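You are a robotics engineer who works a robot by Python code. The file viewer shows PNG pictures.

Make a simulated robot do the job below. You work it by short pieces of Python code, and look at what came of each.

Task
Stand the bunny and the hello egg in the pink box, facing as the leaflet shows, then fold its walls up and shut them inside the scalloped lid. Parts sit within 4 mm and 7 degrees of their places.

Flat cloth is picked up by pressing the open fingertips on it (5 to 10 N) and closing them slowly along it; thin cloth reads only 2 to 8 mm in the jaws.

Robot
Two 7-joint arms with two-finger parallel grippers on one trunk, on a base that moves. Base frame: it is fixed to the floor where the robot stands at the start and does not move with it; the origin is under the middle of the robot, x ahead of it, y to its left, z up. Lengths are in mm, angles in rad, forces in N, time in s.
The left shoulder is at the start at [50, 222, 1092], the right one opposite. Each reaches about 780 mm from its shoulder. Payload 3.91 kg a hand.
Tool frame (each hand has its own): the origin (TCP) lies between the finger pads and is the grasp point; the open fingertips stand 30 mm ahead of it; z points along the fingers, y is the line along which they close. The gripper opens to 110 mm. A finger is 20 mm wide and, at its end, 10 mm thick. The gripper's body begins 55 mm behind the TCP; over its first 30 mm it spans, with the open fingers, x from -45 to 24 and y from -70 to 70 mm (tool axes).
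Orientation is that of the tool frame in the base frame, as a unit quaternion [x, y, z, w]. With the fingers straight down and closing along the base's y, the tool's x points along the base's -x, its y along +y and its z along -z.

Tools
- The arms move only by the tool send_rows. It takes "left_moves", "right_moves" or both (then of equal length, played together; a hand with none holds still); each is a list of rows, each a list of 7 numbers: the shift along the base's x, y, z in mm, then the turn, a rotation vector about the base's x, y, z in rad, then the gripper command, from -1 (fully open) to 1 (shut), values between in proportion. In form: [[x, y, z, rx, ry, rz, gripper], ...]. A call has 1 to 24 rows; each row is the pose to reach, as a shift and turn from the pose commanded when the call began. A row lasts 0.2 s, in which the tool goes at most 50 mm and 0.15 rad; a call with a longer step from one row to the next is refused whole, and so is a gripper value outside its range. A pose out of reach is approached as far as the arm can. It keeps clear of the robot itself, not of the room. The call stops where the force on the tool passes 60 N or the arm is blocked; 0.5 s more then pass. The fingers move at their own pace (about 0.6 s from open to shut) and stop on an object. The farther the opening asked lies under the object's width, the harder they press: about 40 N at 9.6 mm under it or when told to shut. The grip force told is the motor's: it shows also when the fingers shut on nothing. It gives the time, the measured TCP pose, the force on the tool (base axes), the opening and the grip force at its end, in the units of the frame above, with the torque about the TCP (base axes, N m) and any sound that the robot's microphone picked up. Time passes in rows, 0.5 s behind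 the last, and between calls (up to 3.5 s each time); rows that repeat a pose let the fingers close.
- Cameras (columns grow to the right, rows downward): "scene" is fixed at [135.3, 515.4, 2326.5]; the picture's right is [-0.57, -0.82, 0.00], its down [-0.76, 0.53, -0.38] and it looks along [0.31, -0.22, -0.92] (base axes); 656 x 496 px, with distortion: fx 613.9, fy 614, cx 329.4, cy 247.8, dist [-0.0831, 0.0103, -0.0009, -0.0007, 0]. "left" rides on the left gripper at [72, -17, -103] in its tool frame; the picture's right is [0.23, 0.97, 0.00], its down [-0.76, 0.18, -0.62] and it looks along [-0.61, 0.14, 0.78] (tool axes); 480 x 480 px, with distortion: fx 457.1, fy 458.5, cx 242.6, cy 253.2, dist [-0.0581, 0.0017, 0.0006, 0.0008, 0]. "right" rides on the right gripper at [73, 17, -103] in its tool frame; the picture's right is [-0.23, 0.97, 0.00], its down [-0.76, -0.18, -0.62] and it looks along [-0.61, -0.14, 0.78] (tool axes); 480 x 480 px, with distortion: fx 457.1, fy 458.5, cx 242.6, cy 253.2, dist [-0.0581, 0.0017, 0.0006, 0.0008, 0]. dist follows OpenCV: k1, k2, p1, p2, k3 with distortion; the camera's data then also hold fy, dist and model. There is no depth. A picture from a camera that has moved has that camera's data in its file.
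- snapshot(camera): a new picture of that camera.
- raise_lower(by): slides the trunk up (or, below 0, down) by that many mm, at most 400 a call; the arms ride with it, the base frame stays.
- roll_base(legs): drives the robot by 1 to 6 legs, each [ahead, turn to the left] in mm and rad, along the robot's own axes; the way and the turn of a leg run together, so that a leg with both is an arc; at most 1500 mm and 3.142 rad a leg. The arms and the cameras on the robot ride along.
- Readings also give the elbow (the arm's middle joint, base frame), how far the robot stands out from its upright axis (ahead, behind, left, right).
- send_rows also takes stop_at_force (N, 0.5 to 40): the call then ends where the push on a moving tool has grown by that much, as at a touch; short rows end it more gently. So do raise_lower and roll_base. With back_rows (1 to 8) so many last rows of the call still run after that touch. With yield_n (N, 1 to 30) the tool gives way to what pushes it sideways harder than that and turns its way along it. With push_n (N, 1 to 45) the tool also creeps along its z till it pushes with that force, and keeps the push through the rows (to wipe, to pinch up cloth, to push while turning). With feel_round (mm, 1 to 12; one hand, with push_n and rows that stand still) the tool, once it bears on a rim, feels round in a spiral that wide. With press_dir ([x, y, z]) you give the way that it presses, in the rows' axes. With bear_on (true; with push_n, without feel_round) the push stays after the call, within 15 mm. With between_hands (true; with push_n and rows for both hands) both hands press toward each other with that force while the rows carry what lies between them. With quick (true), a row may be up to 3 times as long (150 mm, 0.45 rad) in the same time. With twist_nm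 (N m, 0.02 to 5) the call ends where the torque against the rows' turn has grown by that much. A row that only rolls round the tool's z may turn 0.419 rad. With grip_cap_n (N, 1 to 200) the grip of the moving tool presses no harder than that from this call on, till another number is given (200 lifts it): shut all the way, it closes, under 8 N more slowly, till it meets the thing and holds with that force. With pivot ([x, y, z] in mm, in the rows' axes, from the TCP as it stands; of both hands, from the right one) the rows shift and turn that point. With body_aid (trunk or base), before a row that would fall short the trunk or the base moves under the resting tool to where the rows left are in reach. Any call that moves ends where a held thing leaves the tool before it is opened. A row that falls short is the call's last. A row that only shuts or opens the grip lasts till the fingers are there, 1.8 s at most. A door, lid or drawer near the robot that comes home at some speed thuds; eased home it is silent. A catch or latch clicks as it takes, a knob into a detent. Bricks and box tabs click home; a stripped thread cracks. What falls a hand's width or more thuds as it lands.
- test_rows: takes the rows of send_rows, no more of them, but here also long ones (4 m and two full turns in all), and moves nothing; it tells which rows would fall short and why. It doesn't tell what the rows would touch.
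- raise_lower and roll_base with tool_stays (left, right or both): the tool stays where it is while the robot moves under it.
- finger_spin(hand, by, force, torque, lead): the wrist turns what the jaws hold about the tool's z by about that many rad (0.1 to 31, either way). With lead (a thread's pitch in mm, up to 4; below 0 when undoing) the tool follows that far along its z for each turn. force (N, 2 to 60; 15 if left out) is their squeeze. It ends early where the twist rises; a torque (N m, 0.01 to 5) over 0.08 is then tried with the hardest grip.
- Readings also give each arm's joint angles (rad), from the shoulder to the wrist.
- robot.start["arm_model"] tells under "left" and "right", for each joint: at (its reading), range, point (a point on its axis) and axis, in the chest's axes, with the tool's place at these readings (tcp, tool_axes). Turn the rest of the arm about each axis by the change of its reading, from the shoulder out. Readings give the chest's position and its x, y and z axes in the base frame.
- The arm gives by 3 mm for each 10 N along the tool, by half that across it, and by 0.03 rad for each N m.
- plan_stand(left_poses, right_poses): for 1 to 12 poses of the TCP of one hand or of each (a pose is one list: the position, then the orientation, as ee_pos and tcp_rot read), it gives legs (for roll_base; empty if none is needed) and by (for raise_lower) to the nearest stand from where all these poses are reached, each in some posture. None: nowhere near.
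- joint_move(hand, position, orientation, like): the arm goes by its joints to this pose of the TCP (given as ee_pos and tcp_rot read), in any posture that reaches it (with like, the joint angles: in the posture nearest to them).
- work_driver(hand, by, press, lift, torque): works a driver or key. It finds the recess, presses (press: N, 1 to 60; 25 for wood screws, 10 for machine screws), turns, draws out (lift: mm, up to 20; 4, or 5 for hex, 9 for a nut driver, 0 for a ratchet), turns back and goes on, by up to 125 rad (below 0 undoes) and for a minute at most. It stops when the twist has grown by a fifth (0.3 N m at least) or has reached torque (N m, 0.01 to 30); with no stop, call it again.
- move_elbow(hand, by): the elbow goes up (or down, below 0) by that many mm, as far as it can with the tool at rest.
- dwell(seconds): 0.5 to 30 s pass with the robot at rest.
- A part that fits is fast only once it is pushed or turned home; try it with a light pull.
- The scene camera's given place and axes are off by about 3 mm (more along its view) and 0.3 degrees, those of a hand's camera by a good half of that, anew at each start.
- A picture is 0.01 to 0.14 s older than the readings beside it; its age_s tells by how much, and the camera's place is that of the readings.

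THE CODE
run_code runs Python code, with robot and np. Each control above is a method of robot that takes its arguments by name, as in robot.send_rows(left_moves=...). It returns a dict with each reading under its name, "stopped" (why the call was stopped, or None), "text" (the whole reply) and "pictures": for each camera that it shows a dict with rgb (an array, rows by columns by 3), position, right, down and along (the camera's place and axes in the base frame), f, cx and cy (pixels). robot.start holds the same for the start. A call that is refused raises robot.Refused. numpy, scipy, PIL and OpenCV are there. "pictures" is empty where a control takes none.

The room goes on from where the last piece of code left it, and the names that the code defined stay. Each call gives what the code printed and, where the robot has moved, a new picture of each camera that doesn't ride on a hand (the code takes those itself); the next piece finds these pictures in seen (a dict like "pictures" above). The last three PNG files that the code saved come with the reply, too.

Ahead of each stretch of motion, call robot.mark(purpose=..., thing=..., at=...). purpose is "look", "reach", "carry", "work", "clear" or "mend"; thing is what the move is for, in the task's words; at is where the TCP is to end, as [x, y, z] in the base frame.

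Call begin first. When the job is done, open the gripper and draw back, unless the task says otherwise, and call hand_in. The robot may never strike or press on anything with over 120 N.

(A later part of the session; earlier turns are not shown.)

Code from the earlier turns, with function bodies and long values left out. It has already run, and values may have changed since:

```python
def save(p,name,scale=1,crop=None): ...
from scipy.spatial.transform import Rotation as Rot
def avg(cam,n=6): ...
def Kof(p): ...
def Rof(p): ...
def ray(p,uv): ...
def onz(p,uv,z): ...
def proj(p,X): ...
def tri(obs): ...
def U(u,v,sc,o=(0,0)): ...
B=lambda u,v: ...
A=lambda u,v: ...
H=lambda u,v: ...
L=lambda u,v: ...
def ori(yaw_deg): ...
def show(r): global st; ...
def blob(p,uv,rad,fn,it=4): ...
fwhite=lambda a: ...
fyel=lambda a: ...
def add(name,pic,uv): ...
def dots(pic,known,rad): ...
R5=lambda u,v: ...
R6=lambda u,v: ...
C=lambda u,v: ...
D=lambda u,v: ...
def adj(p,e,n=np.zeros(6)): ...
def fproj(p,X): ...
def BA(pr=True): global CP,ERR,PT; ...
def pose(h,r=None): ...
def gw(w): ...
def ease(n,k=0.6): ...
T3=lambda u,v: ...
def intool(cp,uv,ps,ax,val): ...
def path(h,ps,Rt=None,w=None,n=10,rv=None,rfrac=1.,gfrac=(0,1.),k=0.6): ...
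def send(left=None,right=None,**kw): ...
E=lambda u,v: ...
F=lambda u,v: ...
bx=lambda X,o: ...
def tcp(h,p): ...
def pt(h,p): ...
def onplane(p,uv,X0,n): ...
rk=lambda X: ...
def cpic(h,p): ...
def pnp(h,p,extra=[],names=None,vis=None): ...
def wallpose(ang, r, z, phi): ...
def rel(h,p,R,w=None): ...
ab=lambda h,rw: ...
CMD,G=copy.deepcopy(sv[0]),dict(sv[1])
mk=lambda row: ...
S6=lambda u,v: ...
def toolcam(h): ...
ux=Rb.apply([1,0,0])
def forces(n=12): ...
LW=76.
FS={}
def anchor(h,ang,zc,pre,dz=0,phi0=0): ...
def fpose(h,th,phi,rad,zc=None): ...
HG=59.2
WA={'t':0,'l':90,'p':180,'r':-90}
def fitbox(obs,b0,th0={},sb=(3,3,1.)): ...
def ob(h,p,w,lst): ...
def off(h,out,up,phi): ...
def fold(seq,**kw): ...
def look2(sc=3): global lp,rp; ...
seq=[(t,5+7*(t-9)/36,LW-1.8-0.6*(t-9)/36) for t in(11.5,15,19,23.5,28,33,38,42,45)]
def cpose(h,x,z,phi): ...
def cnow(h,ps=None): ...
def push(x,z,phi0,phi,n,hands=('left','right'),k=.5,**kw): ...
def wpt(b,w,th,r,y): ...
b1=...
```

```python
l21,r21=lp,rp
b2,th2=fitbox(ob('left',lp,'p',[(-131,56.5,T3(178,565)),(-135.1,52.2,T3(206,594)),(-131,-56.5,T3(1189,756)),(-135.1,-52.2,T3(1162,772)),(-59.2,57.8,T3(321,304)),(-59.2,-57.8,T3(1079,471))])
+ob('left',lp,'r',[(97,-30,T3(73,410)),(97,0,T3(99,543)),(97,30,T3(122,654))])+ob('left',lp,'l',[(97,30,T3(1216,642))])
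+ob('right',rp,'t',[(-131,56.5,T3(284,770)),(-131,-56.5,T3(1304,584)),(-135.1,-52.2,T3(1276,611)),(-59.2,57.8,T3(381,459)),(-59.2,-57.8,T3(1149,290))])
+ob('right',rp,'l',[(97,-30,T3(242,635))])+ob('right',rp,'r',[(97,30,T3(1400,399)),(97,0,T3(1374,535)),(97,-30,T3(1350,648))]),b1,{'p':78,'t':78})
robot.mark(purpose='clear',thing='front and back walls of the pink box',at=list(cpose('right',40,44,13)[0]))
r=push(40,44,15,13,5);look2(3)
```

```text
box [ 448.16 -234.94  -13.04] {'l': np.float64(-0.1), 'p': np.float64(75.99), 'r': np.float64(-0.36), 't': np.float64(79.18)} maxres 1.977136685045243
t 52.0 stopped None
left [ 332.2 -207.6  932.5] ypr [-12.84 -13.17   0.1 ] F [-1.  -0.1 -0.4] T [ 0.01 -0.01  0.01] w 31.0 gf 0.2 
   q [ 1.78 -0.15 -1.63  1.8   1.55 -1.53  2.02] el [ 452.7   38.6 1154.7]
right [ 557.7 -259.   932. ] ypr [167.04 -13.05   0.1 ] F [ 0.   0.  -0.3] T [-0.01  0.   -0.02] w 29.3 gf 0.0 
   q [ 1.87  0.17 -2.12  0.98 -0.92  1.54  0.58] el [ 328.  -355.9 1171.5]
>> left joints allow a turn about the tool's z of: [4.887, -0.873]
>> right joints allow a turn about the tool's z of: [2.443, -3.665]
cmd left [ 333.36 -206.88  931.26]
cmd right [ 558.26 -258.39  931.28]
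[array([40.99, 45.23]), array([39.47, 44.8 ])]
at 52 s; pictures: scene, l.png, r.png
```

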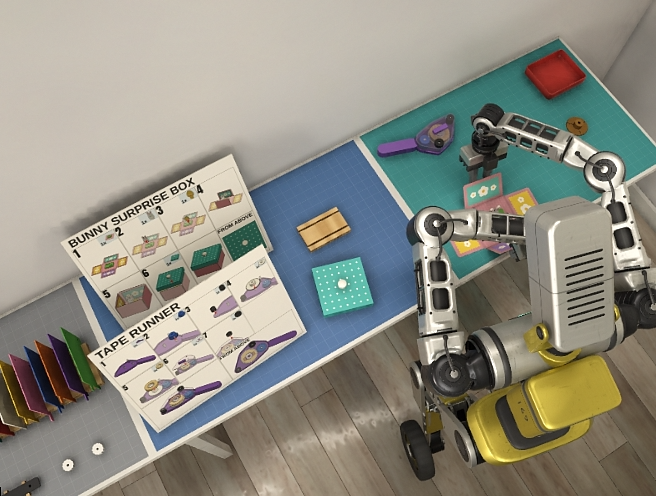

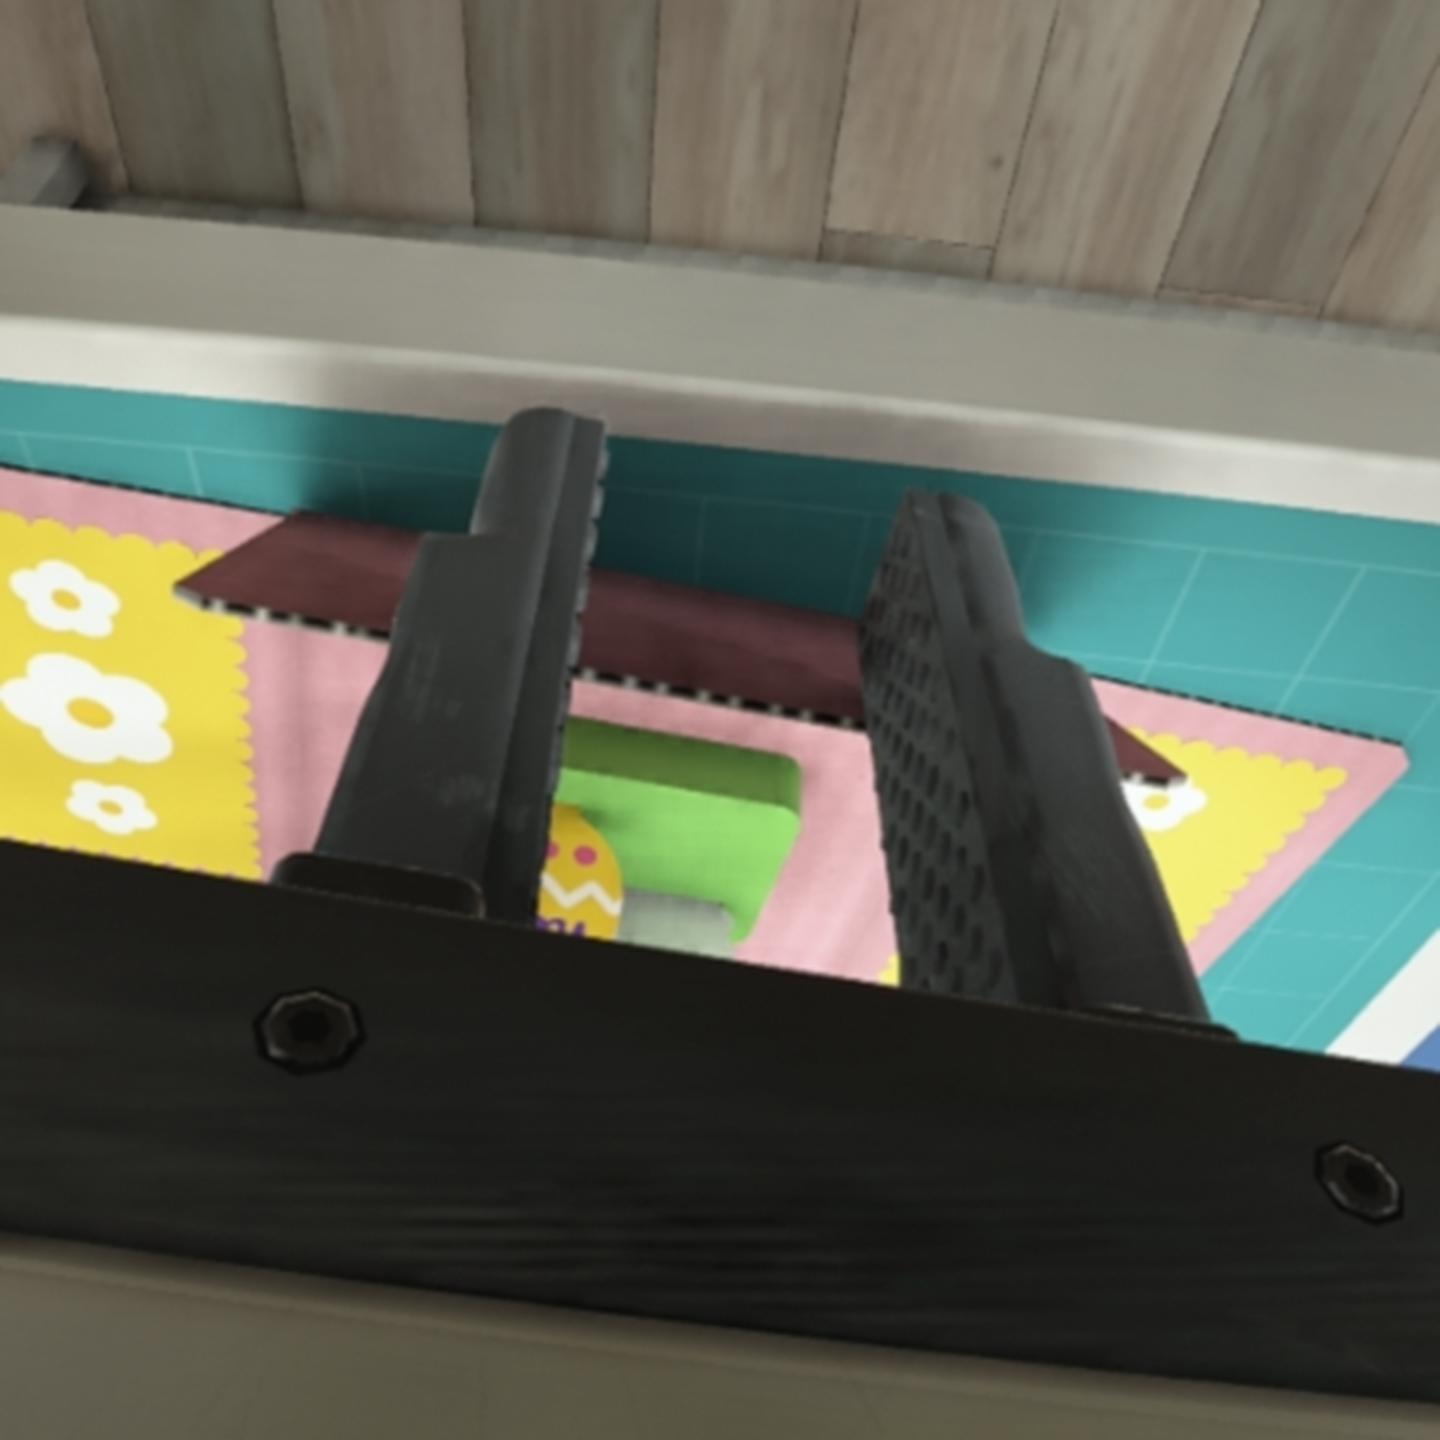

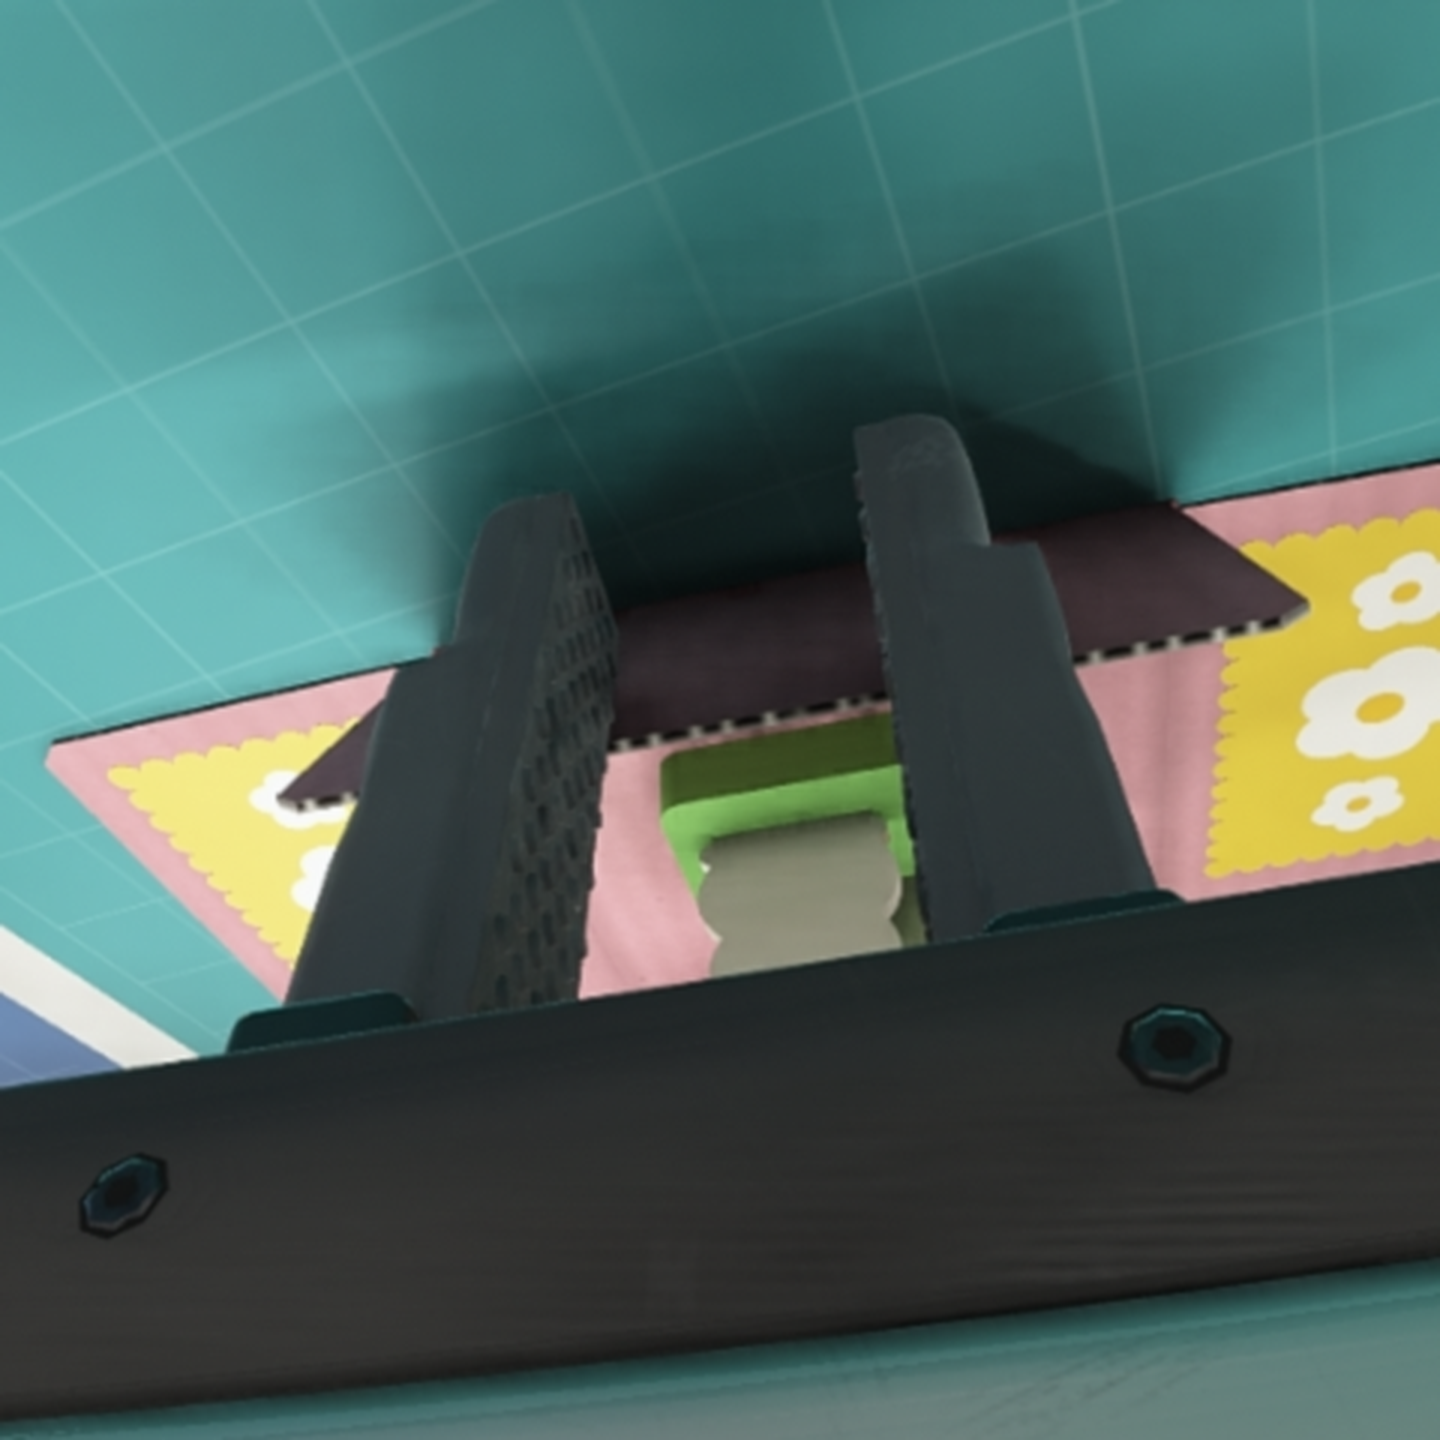

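```python
l22,r22=lp,rp
b3,th3=fitbox(ob('left',lp,'p',[(-131,56.5,T3(173,586)),(-135.1,52.2,T3(203,597)),(-131,-56.5,T3(1188,775)),(-59.2,57.8,T3(298,511))])
+ob('left',lp,'r',[(97,-30,T3(66,598)),(97,0,T3(91,712)),(97,30,T3(111,807))])+ob('left',lp,'l',[(97,30,T3(1156,802))])
+ob('right',rp,'t',[(-131,56.5,T3(275,796)),(-131,-56.5,T3(1309,603)),(-135.1,-52.2,T3(1281,618)),(-59.2,-57.8,T3(1170,501))])
+ob('right',rp,'r',[(97,30,T3(1406,592)),(97,0,T3(1380,706)),(97,-30,T3(1358,803))]),b1,{'p':55,'t':55})
for h,w in(('left','p'),('right','t')):
    ps=pose(h)
    print(h,ps[1].inv().apply(wpt(b3,w,th3[w],-135.1,0)-ps[0]))
```

```text
box [ 448.06 -235.1   -12.91] {'l': np.float64(0.29), 'p': np.float64(53.75), 'r': np.float64(-0.25), 't': np.float64(56.37)} maxres 2.1040562930974245
left [-11.66  -0.96  13.86]
right [-8.32  1.2  10.49]
at 52 s; pictures: none, as the robot has not moved
```

```python
robot.mark(purpose='clear',thing='front and back walls of the pink box',at=list(cpose('right',69,16,7)[0]))
seq=[(47,39,12),(55,32,10.5),(62,25,9),(67,19,7.5),(69,16,7)]
r=send(left=[rel('left',*cpose('left',x-1.5,z,p)) for x,z,p in seq],right=[rel('right',*cpose('right',x+1.5,z,p)) for x,z,p in seq]);look2(3)
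```

```text
t 53.5 stopped None
left [ 308.7 -201.9  905.4] ypr [-12.89  -7.25   0.13] F [-0.8  0.4  0.1] T [ 0.   -0.01  0.01] w 31.0 gf 0.1 
   q [ 1.72 -0.16 -1.66  1.81  1.58 -1.48  2.05] el [ 455.    36.1 1132.9]
right [ 584.7 -265.   904.7] ypr [167.11  -6.67   0.18] F [ 0.1 -0.2 -0.4] T [-0.01 -0.01  0.  ] w 29.3 gf 0.1 
   q [ 1.83  0.13 -2.17  0.93 -0.94  1.41  0.55] el [ 337.1 -346.4 1159.4]
>> left joints allow a turn about the tool's z of: [4.887, -0.873]
>> right joints allow a turn about the tool's z of: [2.618, -3.491]
cmd left [ 309.38 -201.41  904.84]
cmd right [ 585.15 -264.53  904.84]
at 53 s; pictures: scene, l.png, r.png
```

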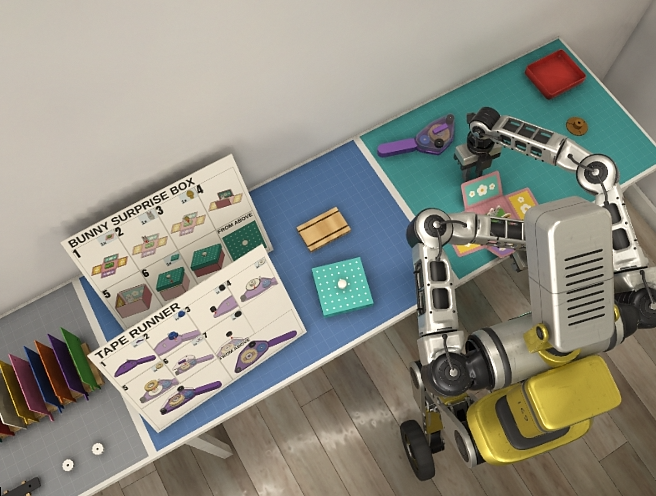

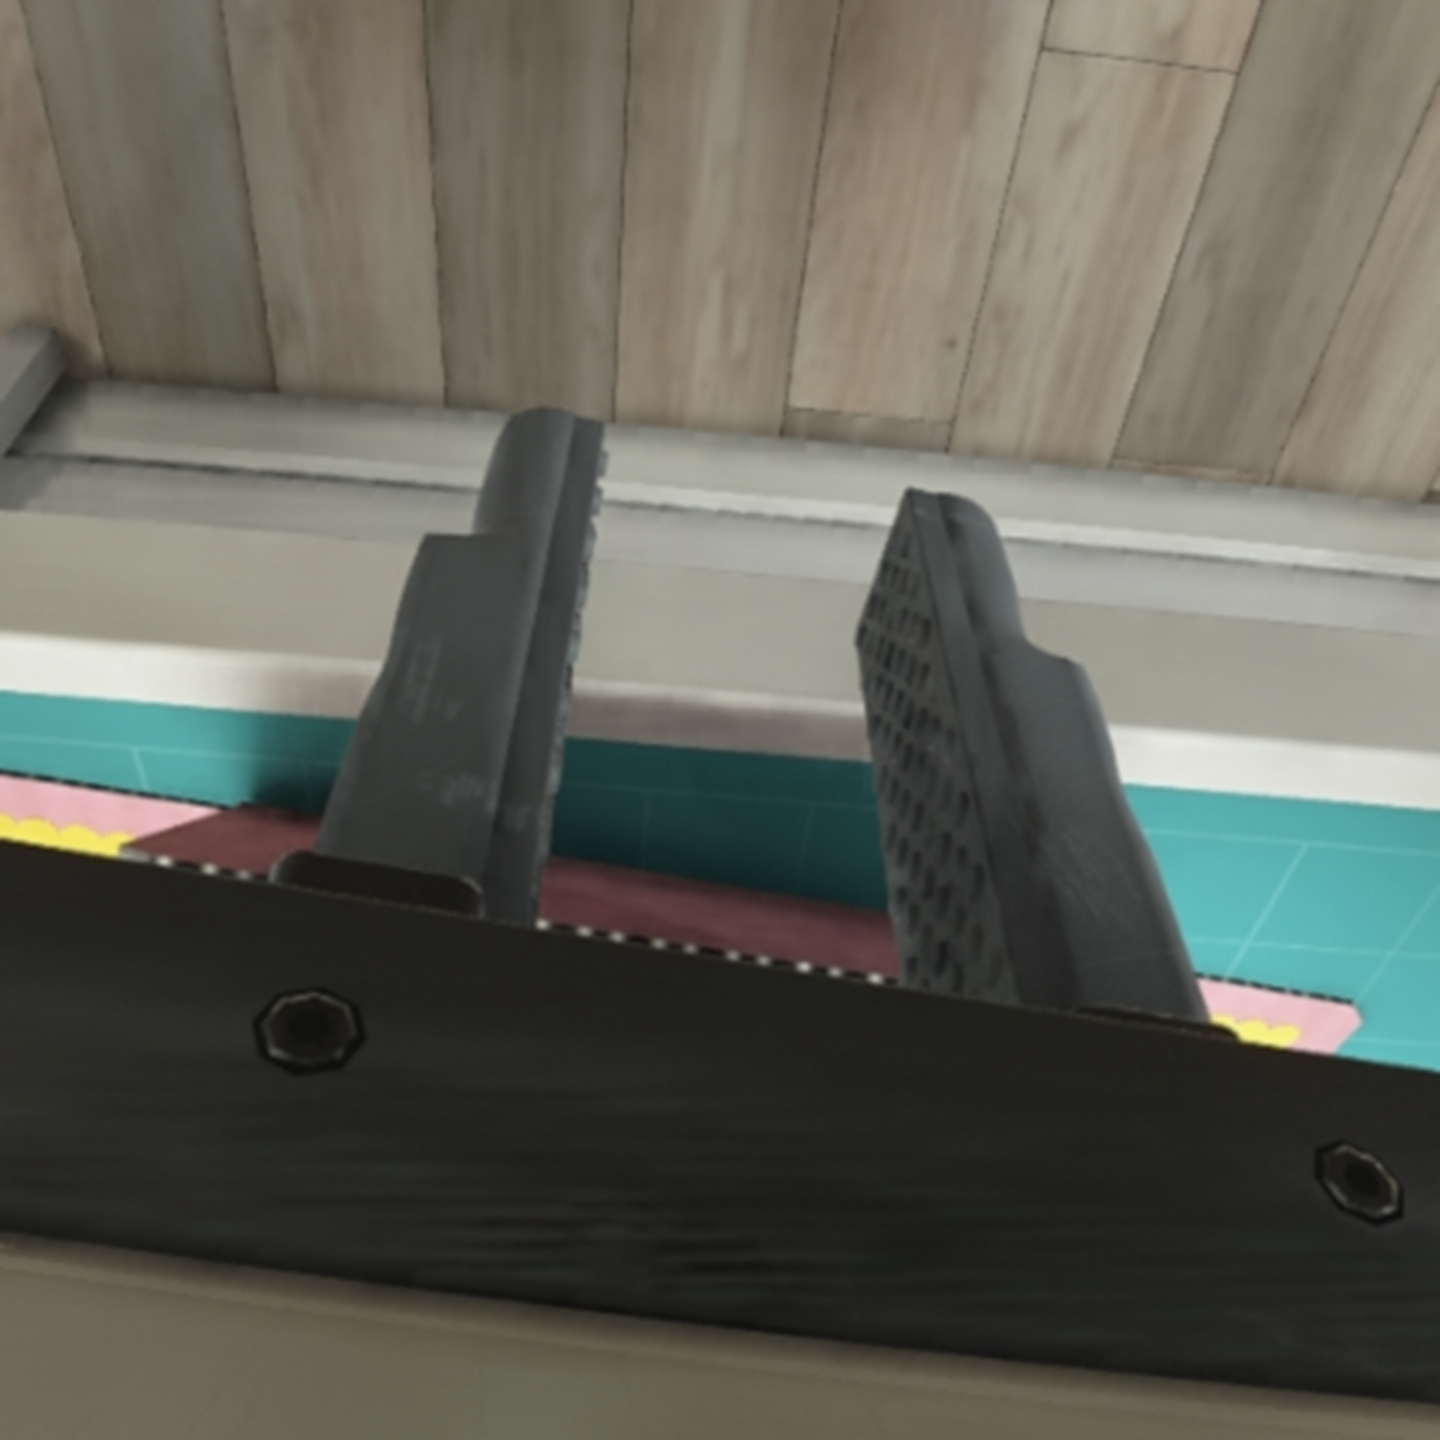

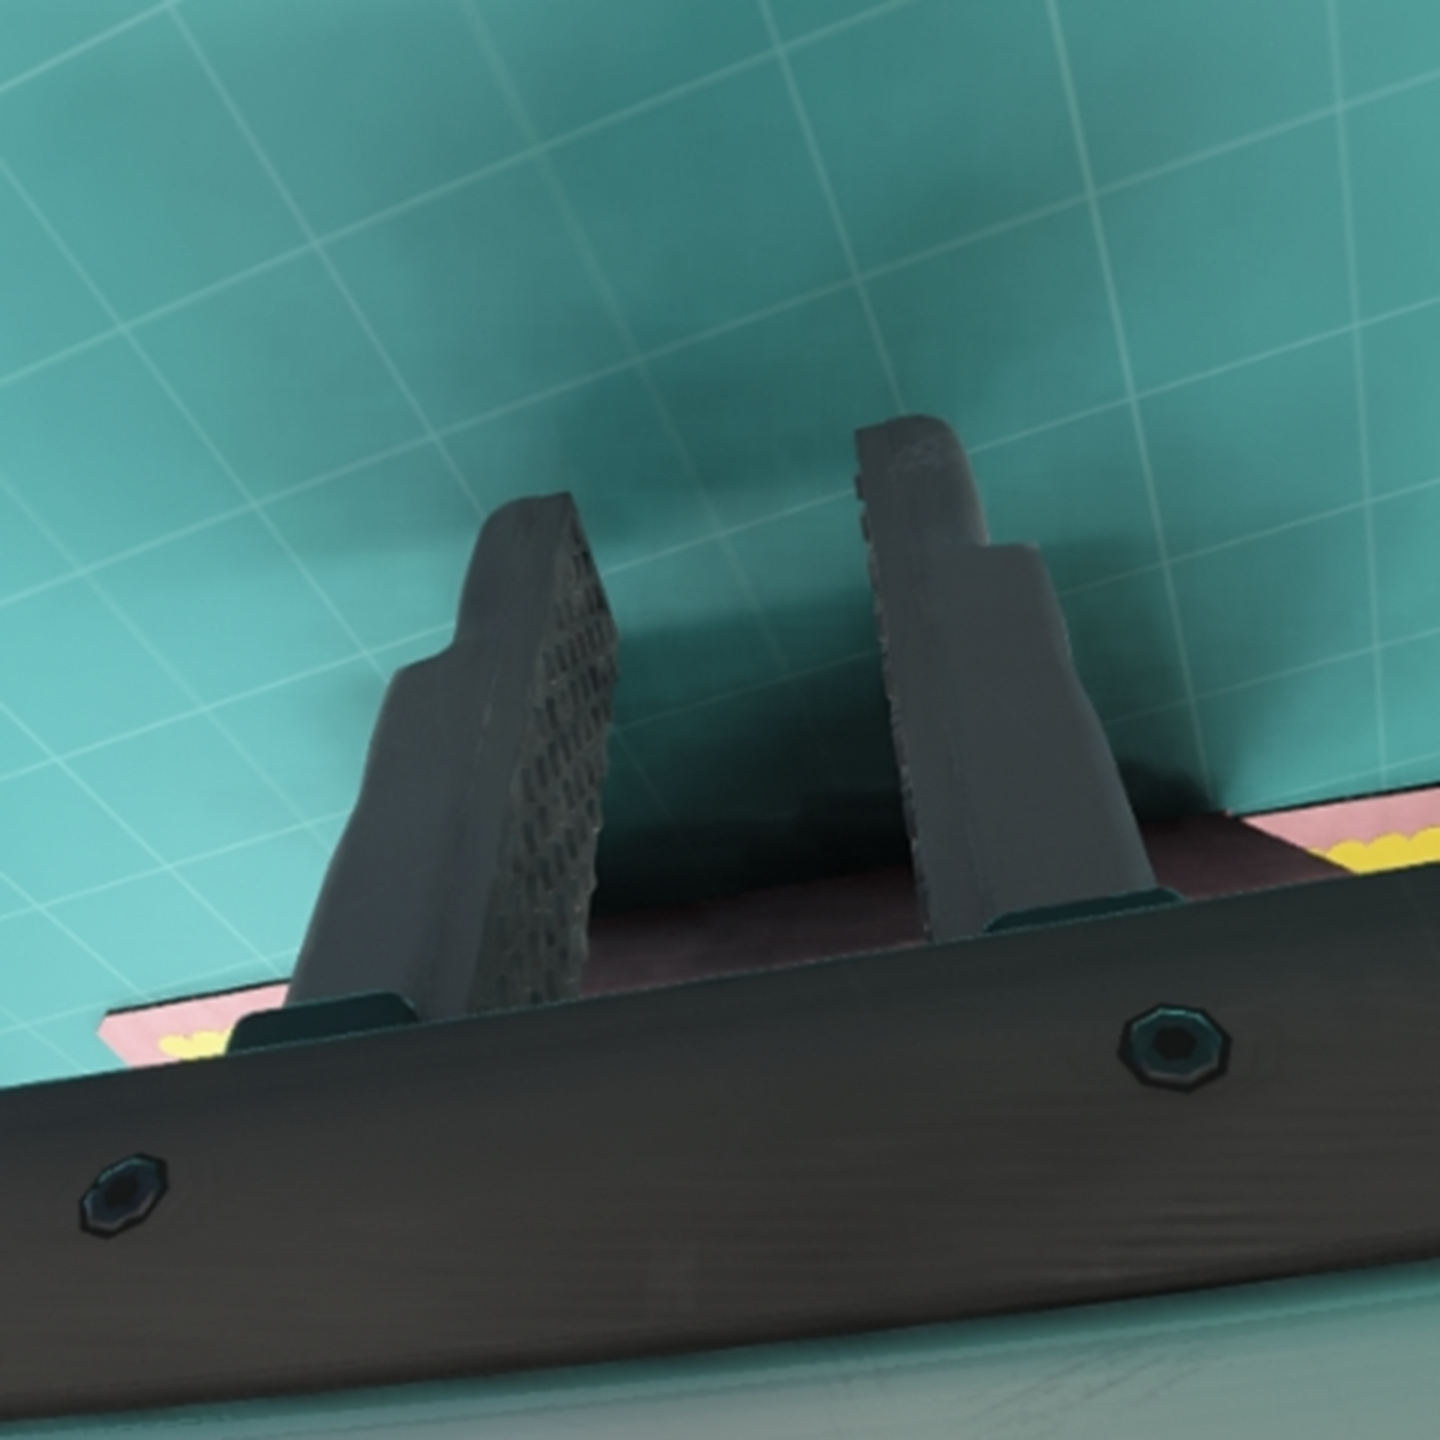

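```python
l23,r23=lp,rp
s23=avg('scene',8);save(s23,'a.png',10,(430,165,550,285))
b4,th4=fitbox(ob('left',lp,'p',[(-131,56.5,T3(117,848)),(-135.1,52.2,T3(150,854)),(-59.2,57.8,T3(238,804))])+ob('left',lp,'l',[(131,56.5,T3(1351,1003))])+ob('right',rp,'l',[(131,-56.5,T3(107,1014))])+ob('right',rp,'t',[(-59.2,-57.8,T3(1222,811))]),b3,{'p':50,'t':50})
c=cpic('right',rp)
for th in(46,48,50,52,54,56):
    a,b_=fproj(c,[wpt(b4,'t',th,-59.2,-57.8),wpt(b4,'t',th,-131,-56.5)]);print(th,(b_[1]-a[1])/(b_[0]-a[0]),(872-811)/(1350-1222))
```

```text
box [ 448.12 -234.7   -13.37] {'l': np.float64(-0.78), 'p': np.float64(44.87), 't': np.float64(49.57)} maxres 3.679977032835969
46 0.35130107763347707 0.4765625
48 0.5049512193524895 0.4765625
50 0.6506301737843453 0.4765625
52 0.7893679291315635 0.4765625
54 0.9220536655938855 0.4765625
56 1.0494607305392556 0.4765625
at 53 s; pictures: a.png
```

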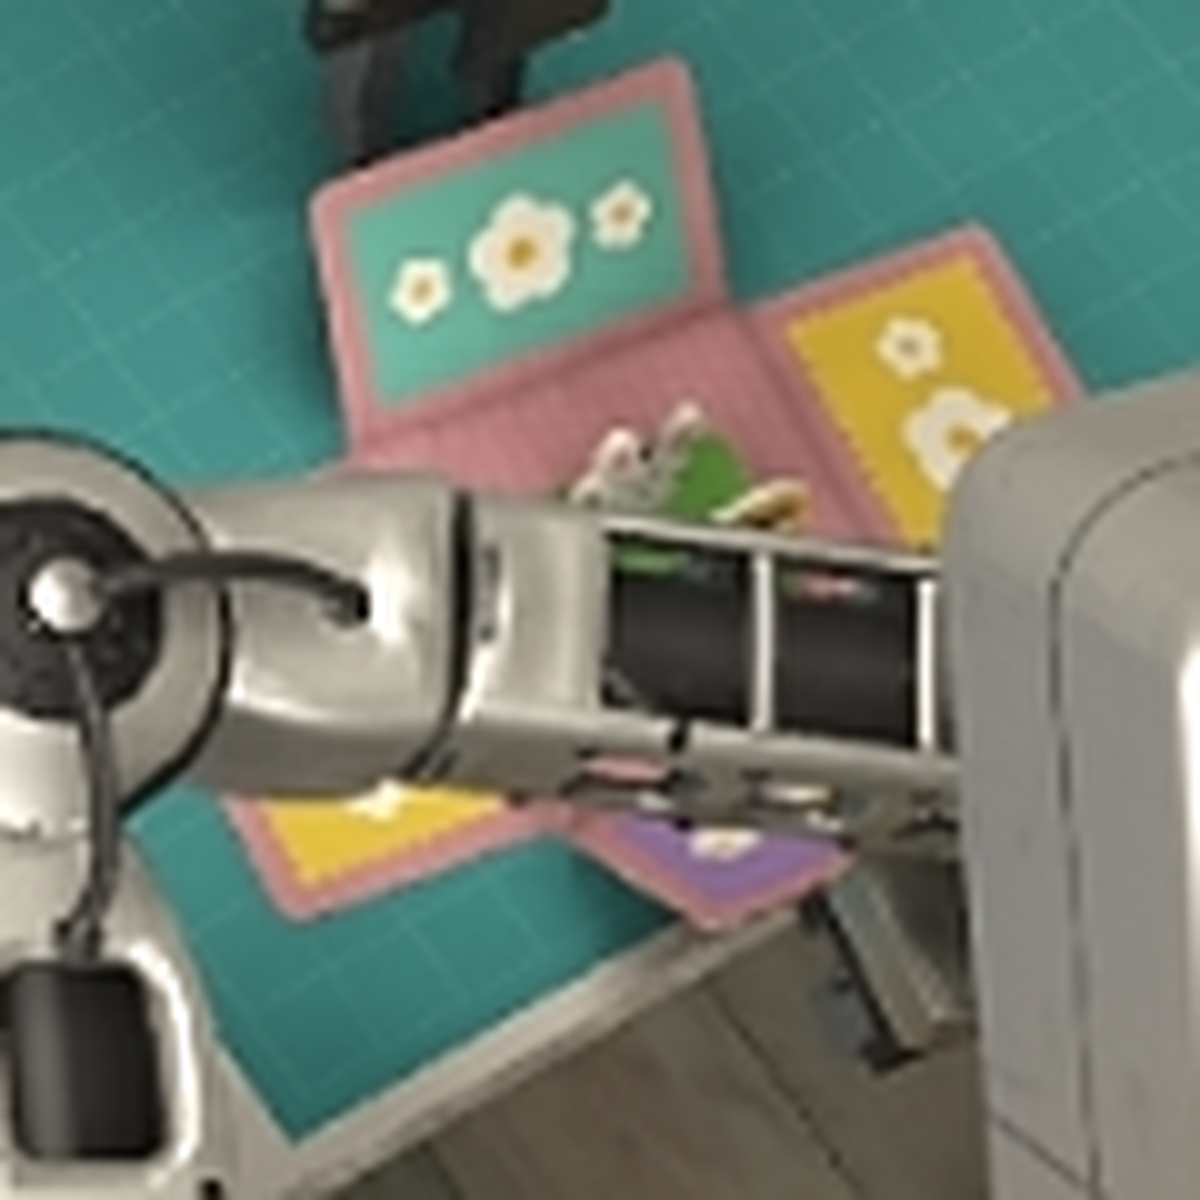

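```python
for h in FS: FS[h]['hinge']=FS[h]['hinge']+1.6*ux
seq=[(64,22,8),(54,32,10),(42,40,13),(28,44,16),(14,45,19),(2,45,21)]
seq2=[(-4,45,22),(-9,45,23),(-14,45,24),(-18,45,25),(-22,45,25),(-25,45,25)]
mkf=lambda h,sq:[rel(h,*cpose(h,*a)) for a in sq]
t=robot.test_rows(left_moves=mkf('left',seq+seq2),right_moves=mkf('right',seq+seq2));print(t['text'])
if 'every row' in t['text']:
    robot.mark(purpose='work',thing='front and back walls of the pink box',at=list(cpose('right',*seq2[-1])[0]))
    r=send(left=mkf('left',seq),right=mkf('right',seq))
    r=send(left=mkf('left',seq2),right=mkf('right',seq2),stop_at_force=4)
    print([cnow(h,pose(h)) for h in FS]);look2(3)
```

```text
every row is in reach
t 55.1 stopped None
left [ 368.2 -216.   930.1] ypr [-12.9  -21.07   0.3 ] F [-1.3  0.3 -0.7] T [0.01 0.01 0.01] w 31.0 gf 0.1 
   q [ 1.82 -0.15 -1.7   1.77  1.45 -1.52  2.  ] el [ 449.2   44.9 1161. ]
right [ 525.4 -251.6  930.1] ypr [167.   -20.86   0.17] F [ 1.1 -0.1  0.3] T [0.01 0.03 0.01] w 29.3 gf 0.1 
   q [ 1.88  0.19 -2.14  1.06 -0.83  1.61  0.61] el [ 326.1 -360.4 1171.2]
>> left joints allow a turn about the tool's z of: [4.887, -1.047]
>> right joints allow a turn about the tool's z of: [2.443, -3.665]
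cmd left [ 368.47 -214.89  929.69]
cmd right [ 526.28 -251.1   929.73]
t 56.8 stopped None
left [ 393.3 -221.2  929.8] ypr [-12.92 -24.89  -0.09] F [-0.7 -0.1 -0.5] T [ 0.03  0.03 -0.01] w 31.0 gf 0.1 
   q [ 1.83 -0.14 -1.73  1.75  1.38 -1.5   1.98] el [ 448.7   41.9 1160.9]
right [ 502.1 -245.6  928.1] ypr [167.37 -24.88  -0.27] F [ 0.3  0.8 -0.4] T [-0.02 -0.03  0.01] w 29.3 gf 0.1 
   q [ 1.89  0.23 -2.13  1.15 -0.8   1.63  0.65] el [ 320.3 -374.5 1173. ]
>> left joints allow a turn about the tool's z of: [4.887, -1.047]
>> right joints allow a turn about the tool's z of: [2.443, -3.84]
cmd left [ 393.19 -220.53  928.22]
cmd right [ 501.58 -245.46  928.28]
[array([-25.13,  46.46]), array([-24.5 ,  44.86])]
at 57 s; pictures: scene, l.png, r.png
```

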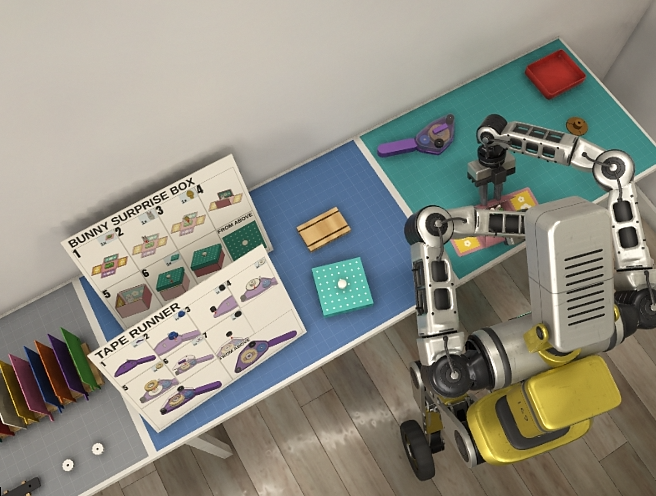

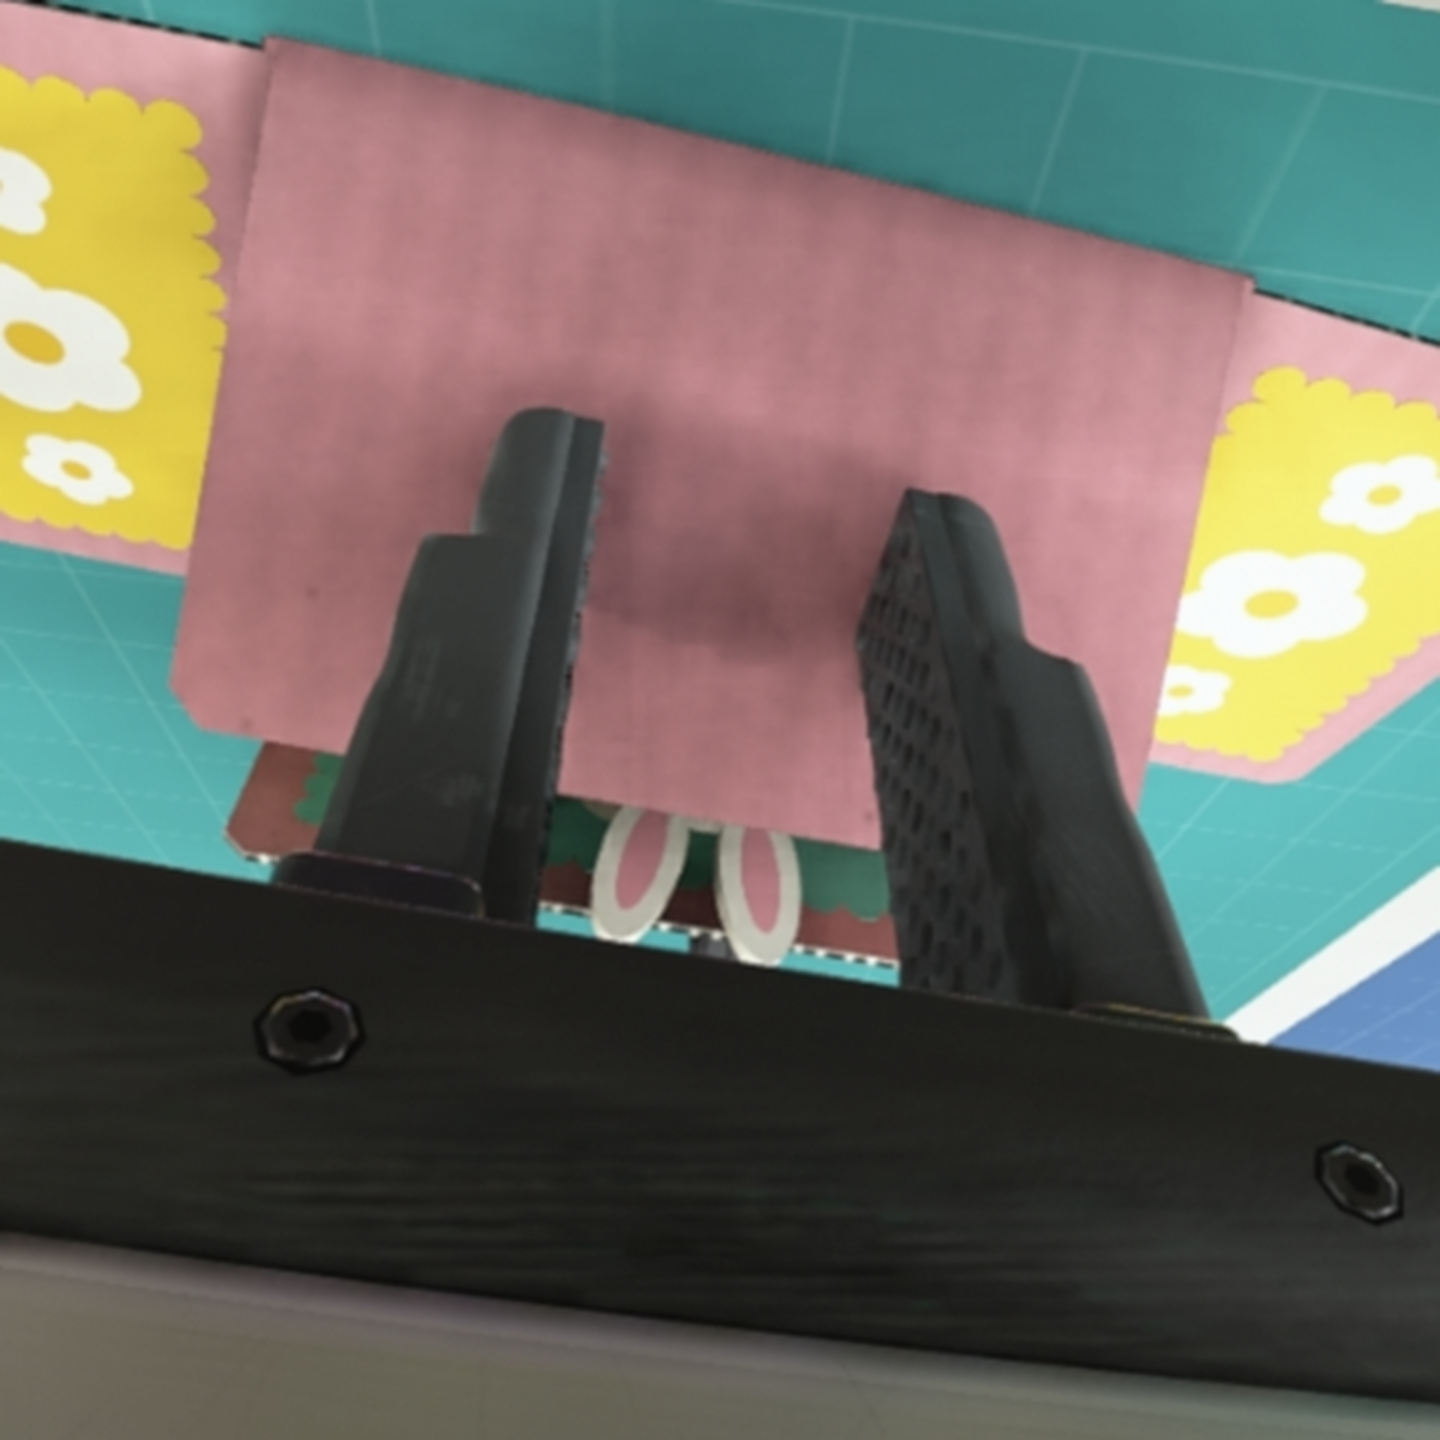

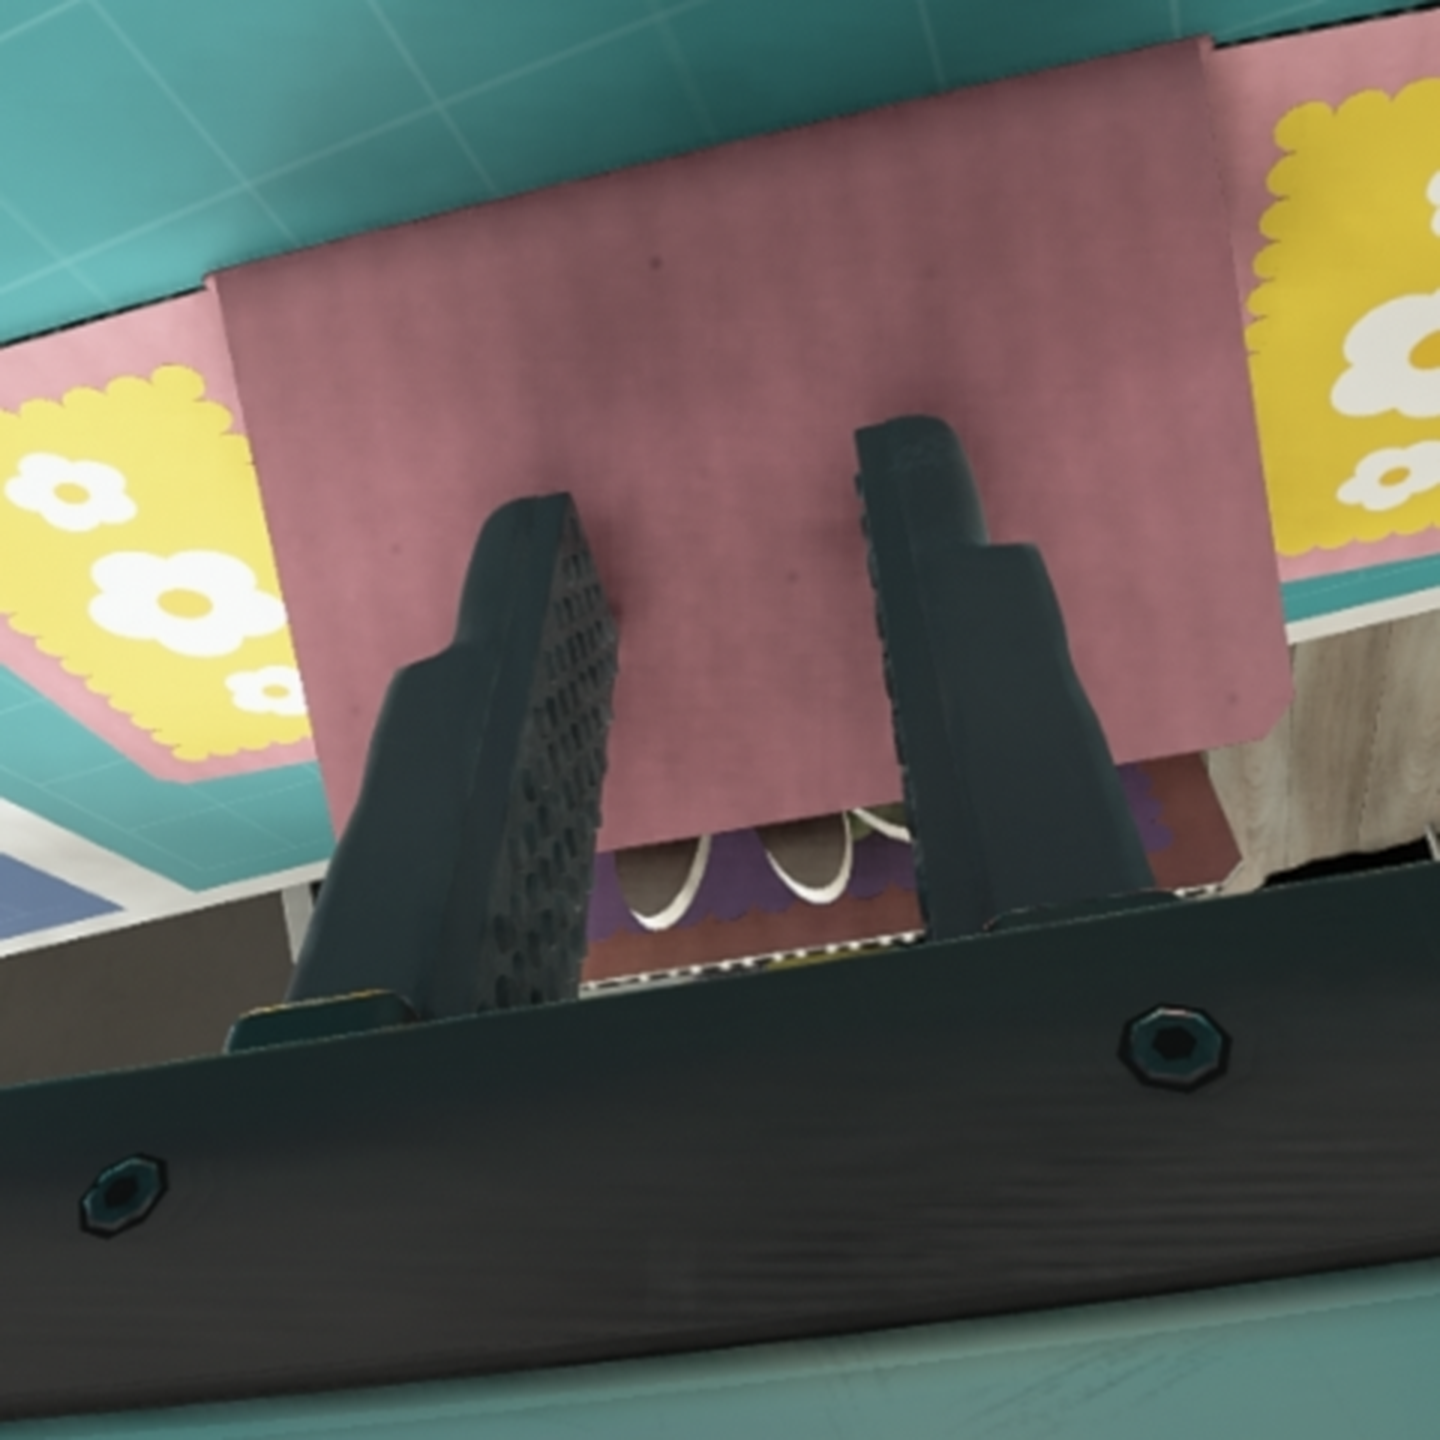

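```python
l24,r24=lp,rp
b5,th5=fitbox(ob('left',lp,'p',[(-131,56.5,T3(169,688)),(-135.1,52.2,T3(199,727)),(-59.2,57.8,T3(275,37)),(-59.2,-57.8,T3(1245,275))])
+ob('left',lp,'r',[(97,0,T3(34,343)),(97,30,T3(76,469))])+ob('left',lp,'l',[(97,30,T3(1385,494)),(97,0,T3(1272,602)),(97,-30,T3(1181,691))])
+ob('right',rp,'t',[(-131,-56.5,T3(1294,698)),(-135.1,-52.2,T3(1266,736)),(-59.2,57.8,T3(213,272)),(-59.2,-57.8,T3(1199,37))])
+ob('right',rp,'l',[(97,-30,T3(72,493)),(97,0,T3(186,602)),(97,30,T3(277,691))])+ob('right',rp,'r',[(97,-30,T3(1395,476))]),b3,{'p':120,'t':120})
robot.mark(purpose='work',thing='front and back walls of the pink box',at=list(CMD['right'][0]))
for i in range(2):
    r=robot.dwell(seconds=3);print(r['left_wrist_force'],r['right_wrist_force'],[l for l in r['text'].split('\n') if 'mean' in l])
seq=[(-18,45,25),(-4,45,23),(12,45,20),(28,45,17),(44,45,14),(57,45,11),(64,45,10)]
robot.mark(purpose='clear',thing='front and back walls of the pink box',at=list(cpose('right',*seq[-1])[0]))
r=send(left=mkf('left',seq),right=mkf('right',seq));look2(3)
```

```text
box [ 448.64 -236.62  -12.9 ] {'l': np.float64(0.14), 'p': np.float64(119.59), 'r': np.float64(-0.0), 't': np.float64(121.4)} maxres 2.2120051489955967
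[0.3, -1.2, 0.2] [0.6, 0.1, 0.9] ['left_mean force: [-0.49, -0.15, 0.34]', 'right_mean force: [0.55, 0.25, 0.41]']
[-0.3, 0.0, 0.1] [0.4, 0.0, 0.5] ['left_mean force: [-0.64, -0.19, 0.35]', 'right_mean force: [0.26, 0.13, 0.17]']
t 64.5 stopped None
left [ 313.1 -203.1  935.4] ypr [-12.7  -10.25   0.22] F [ 0.3  0.4 -0.3] T [0.01 0.02 0.01] w 31.0 gf 0.1 
   q [ 1.78 -0.17 -1.61  1.82  1.6  -1.54  2.05] el [ 447.3   35.6 1149.2]
right [ 581.6 -264.4  931.9] ypr [166.97 -10.15   0.12] F [ 0.1  0.3 -0.3] T [ 0.    0.   -0.01] w 29.3 gf 0.0 
   q [ 1.85  0.12 -2.13  0.85 -0.92  1.54  0.52] el [ 339.8 -342.7 1160. ]
>> left joints allow a turn about the tool's z of: [5.061, -0.873]
>> right joints allow a turn about the tool's z of: [2.618, -3.491]
cmd left [ 312.92 -202.22  933.09]
cmd right [ 581.82 -263.77  933.1 ]
at 65 s; pictures: scene, l.png, r.png
```

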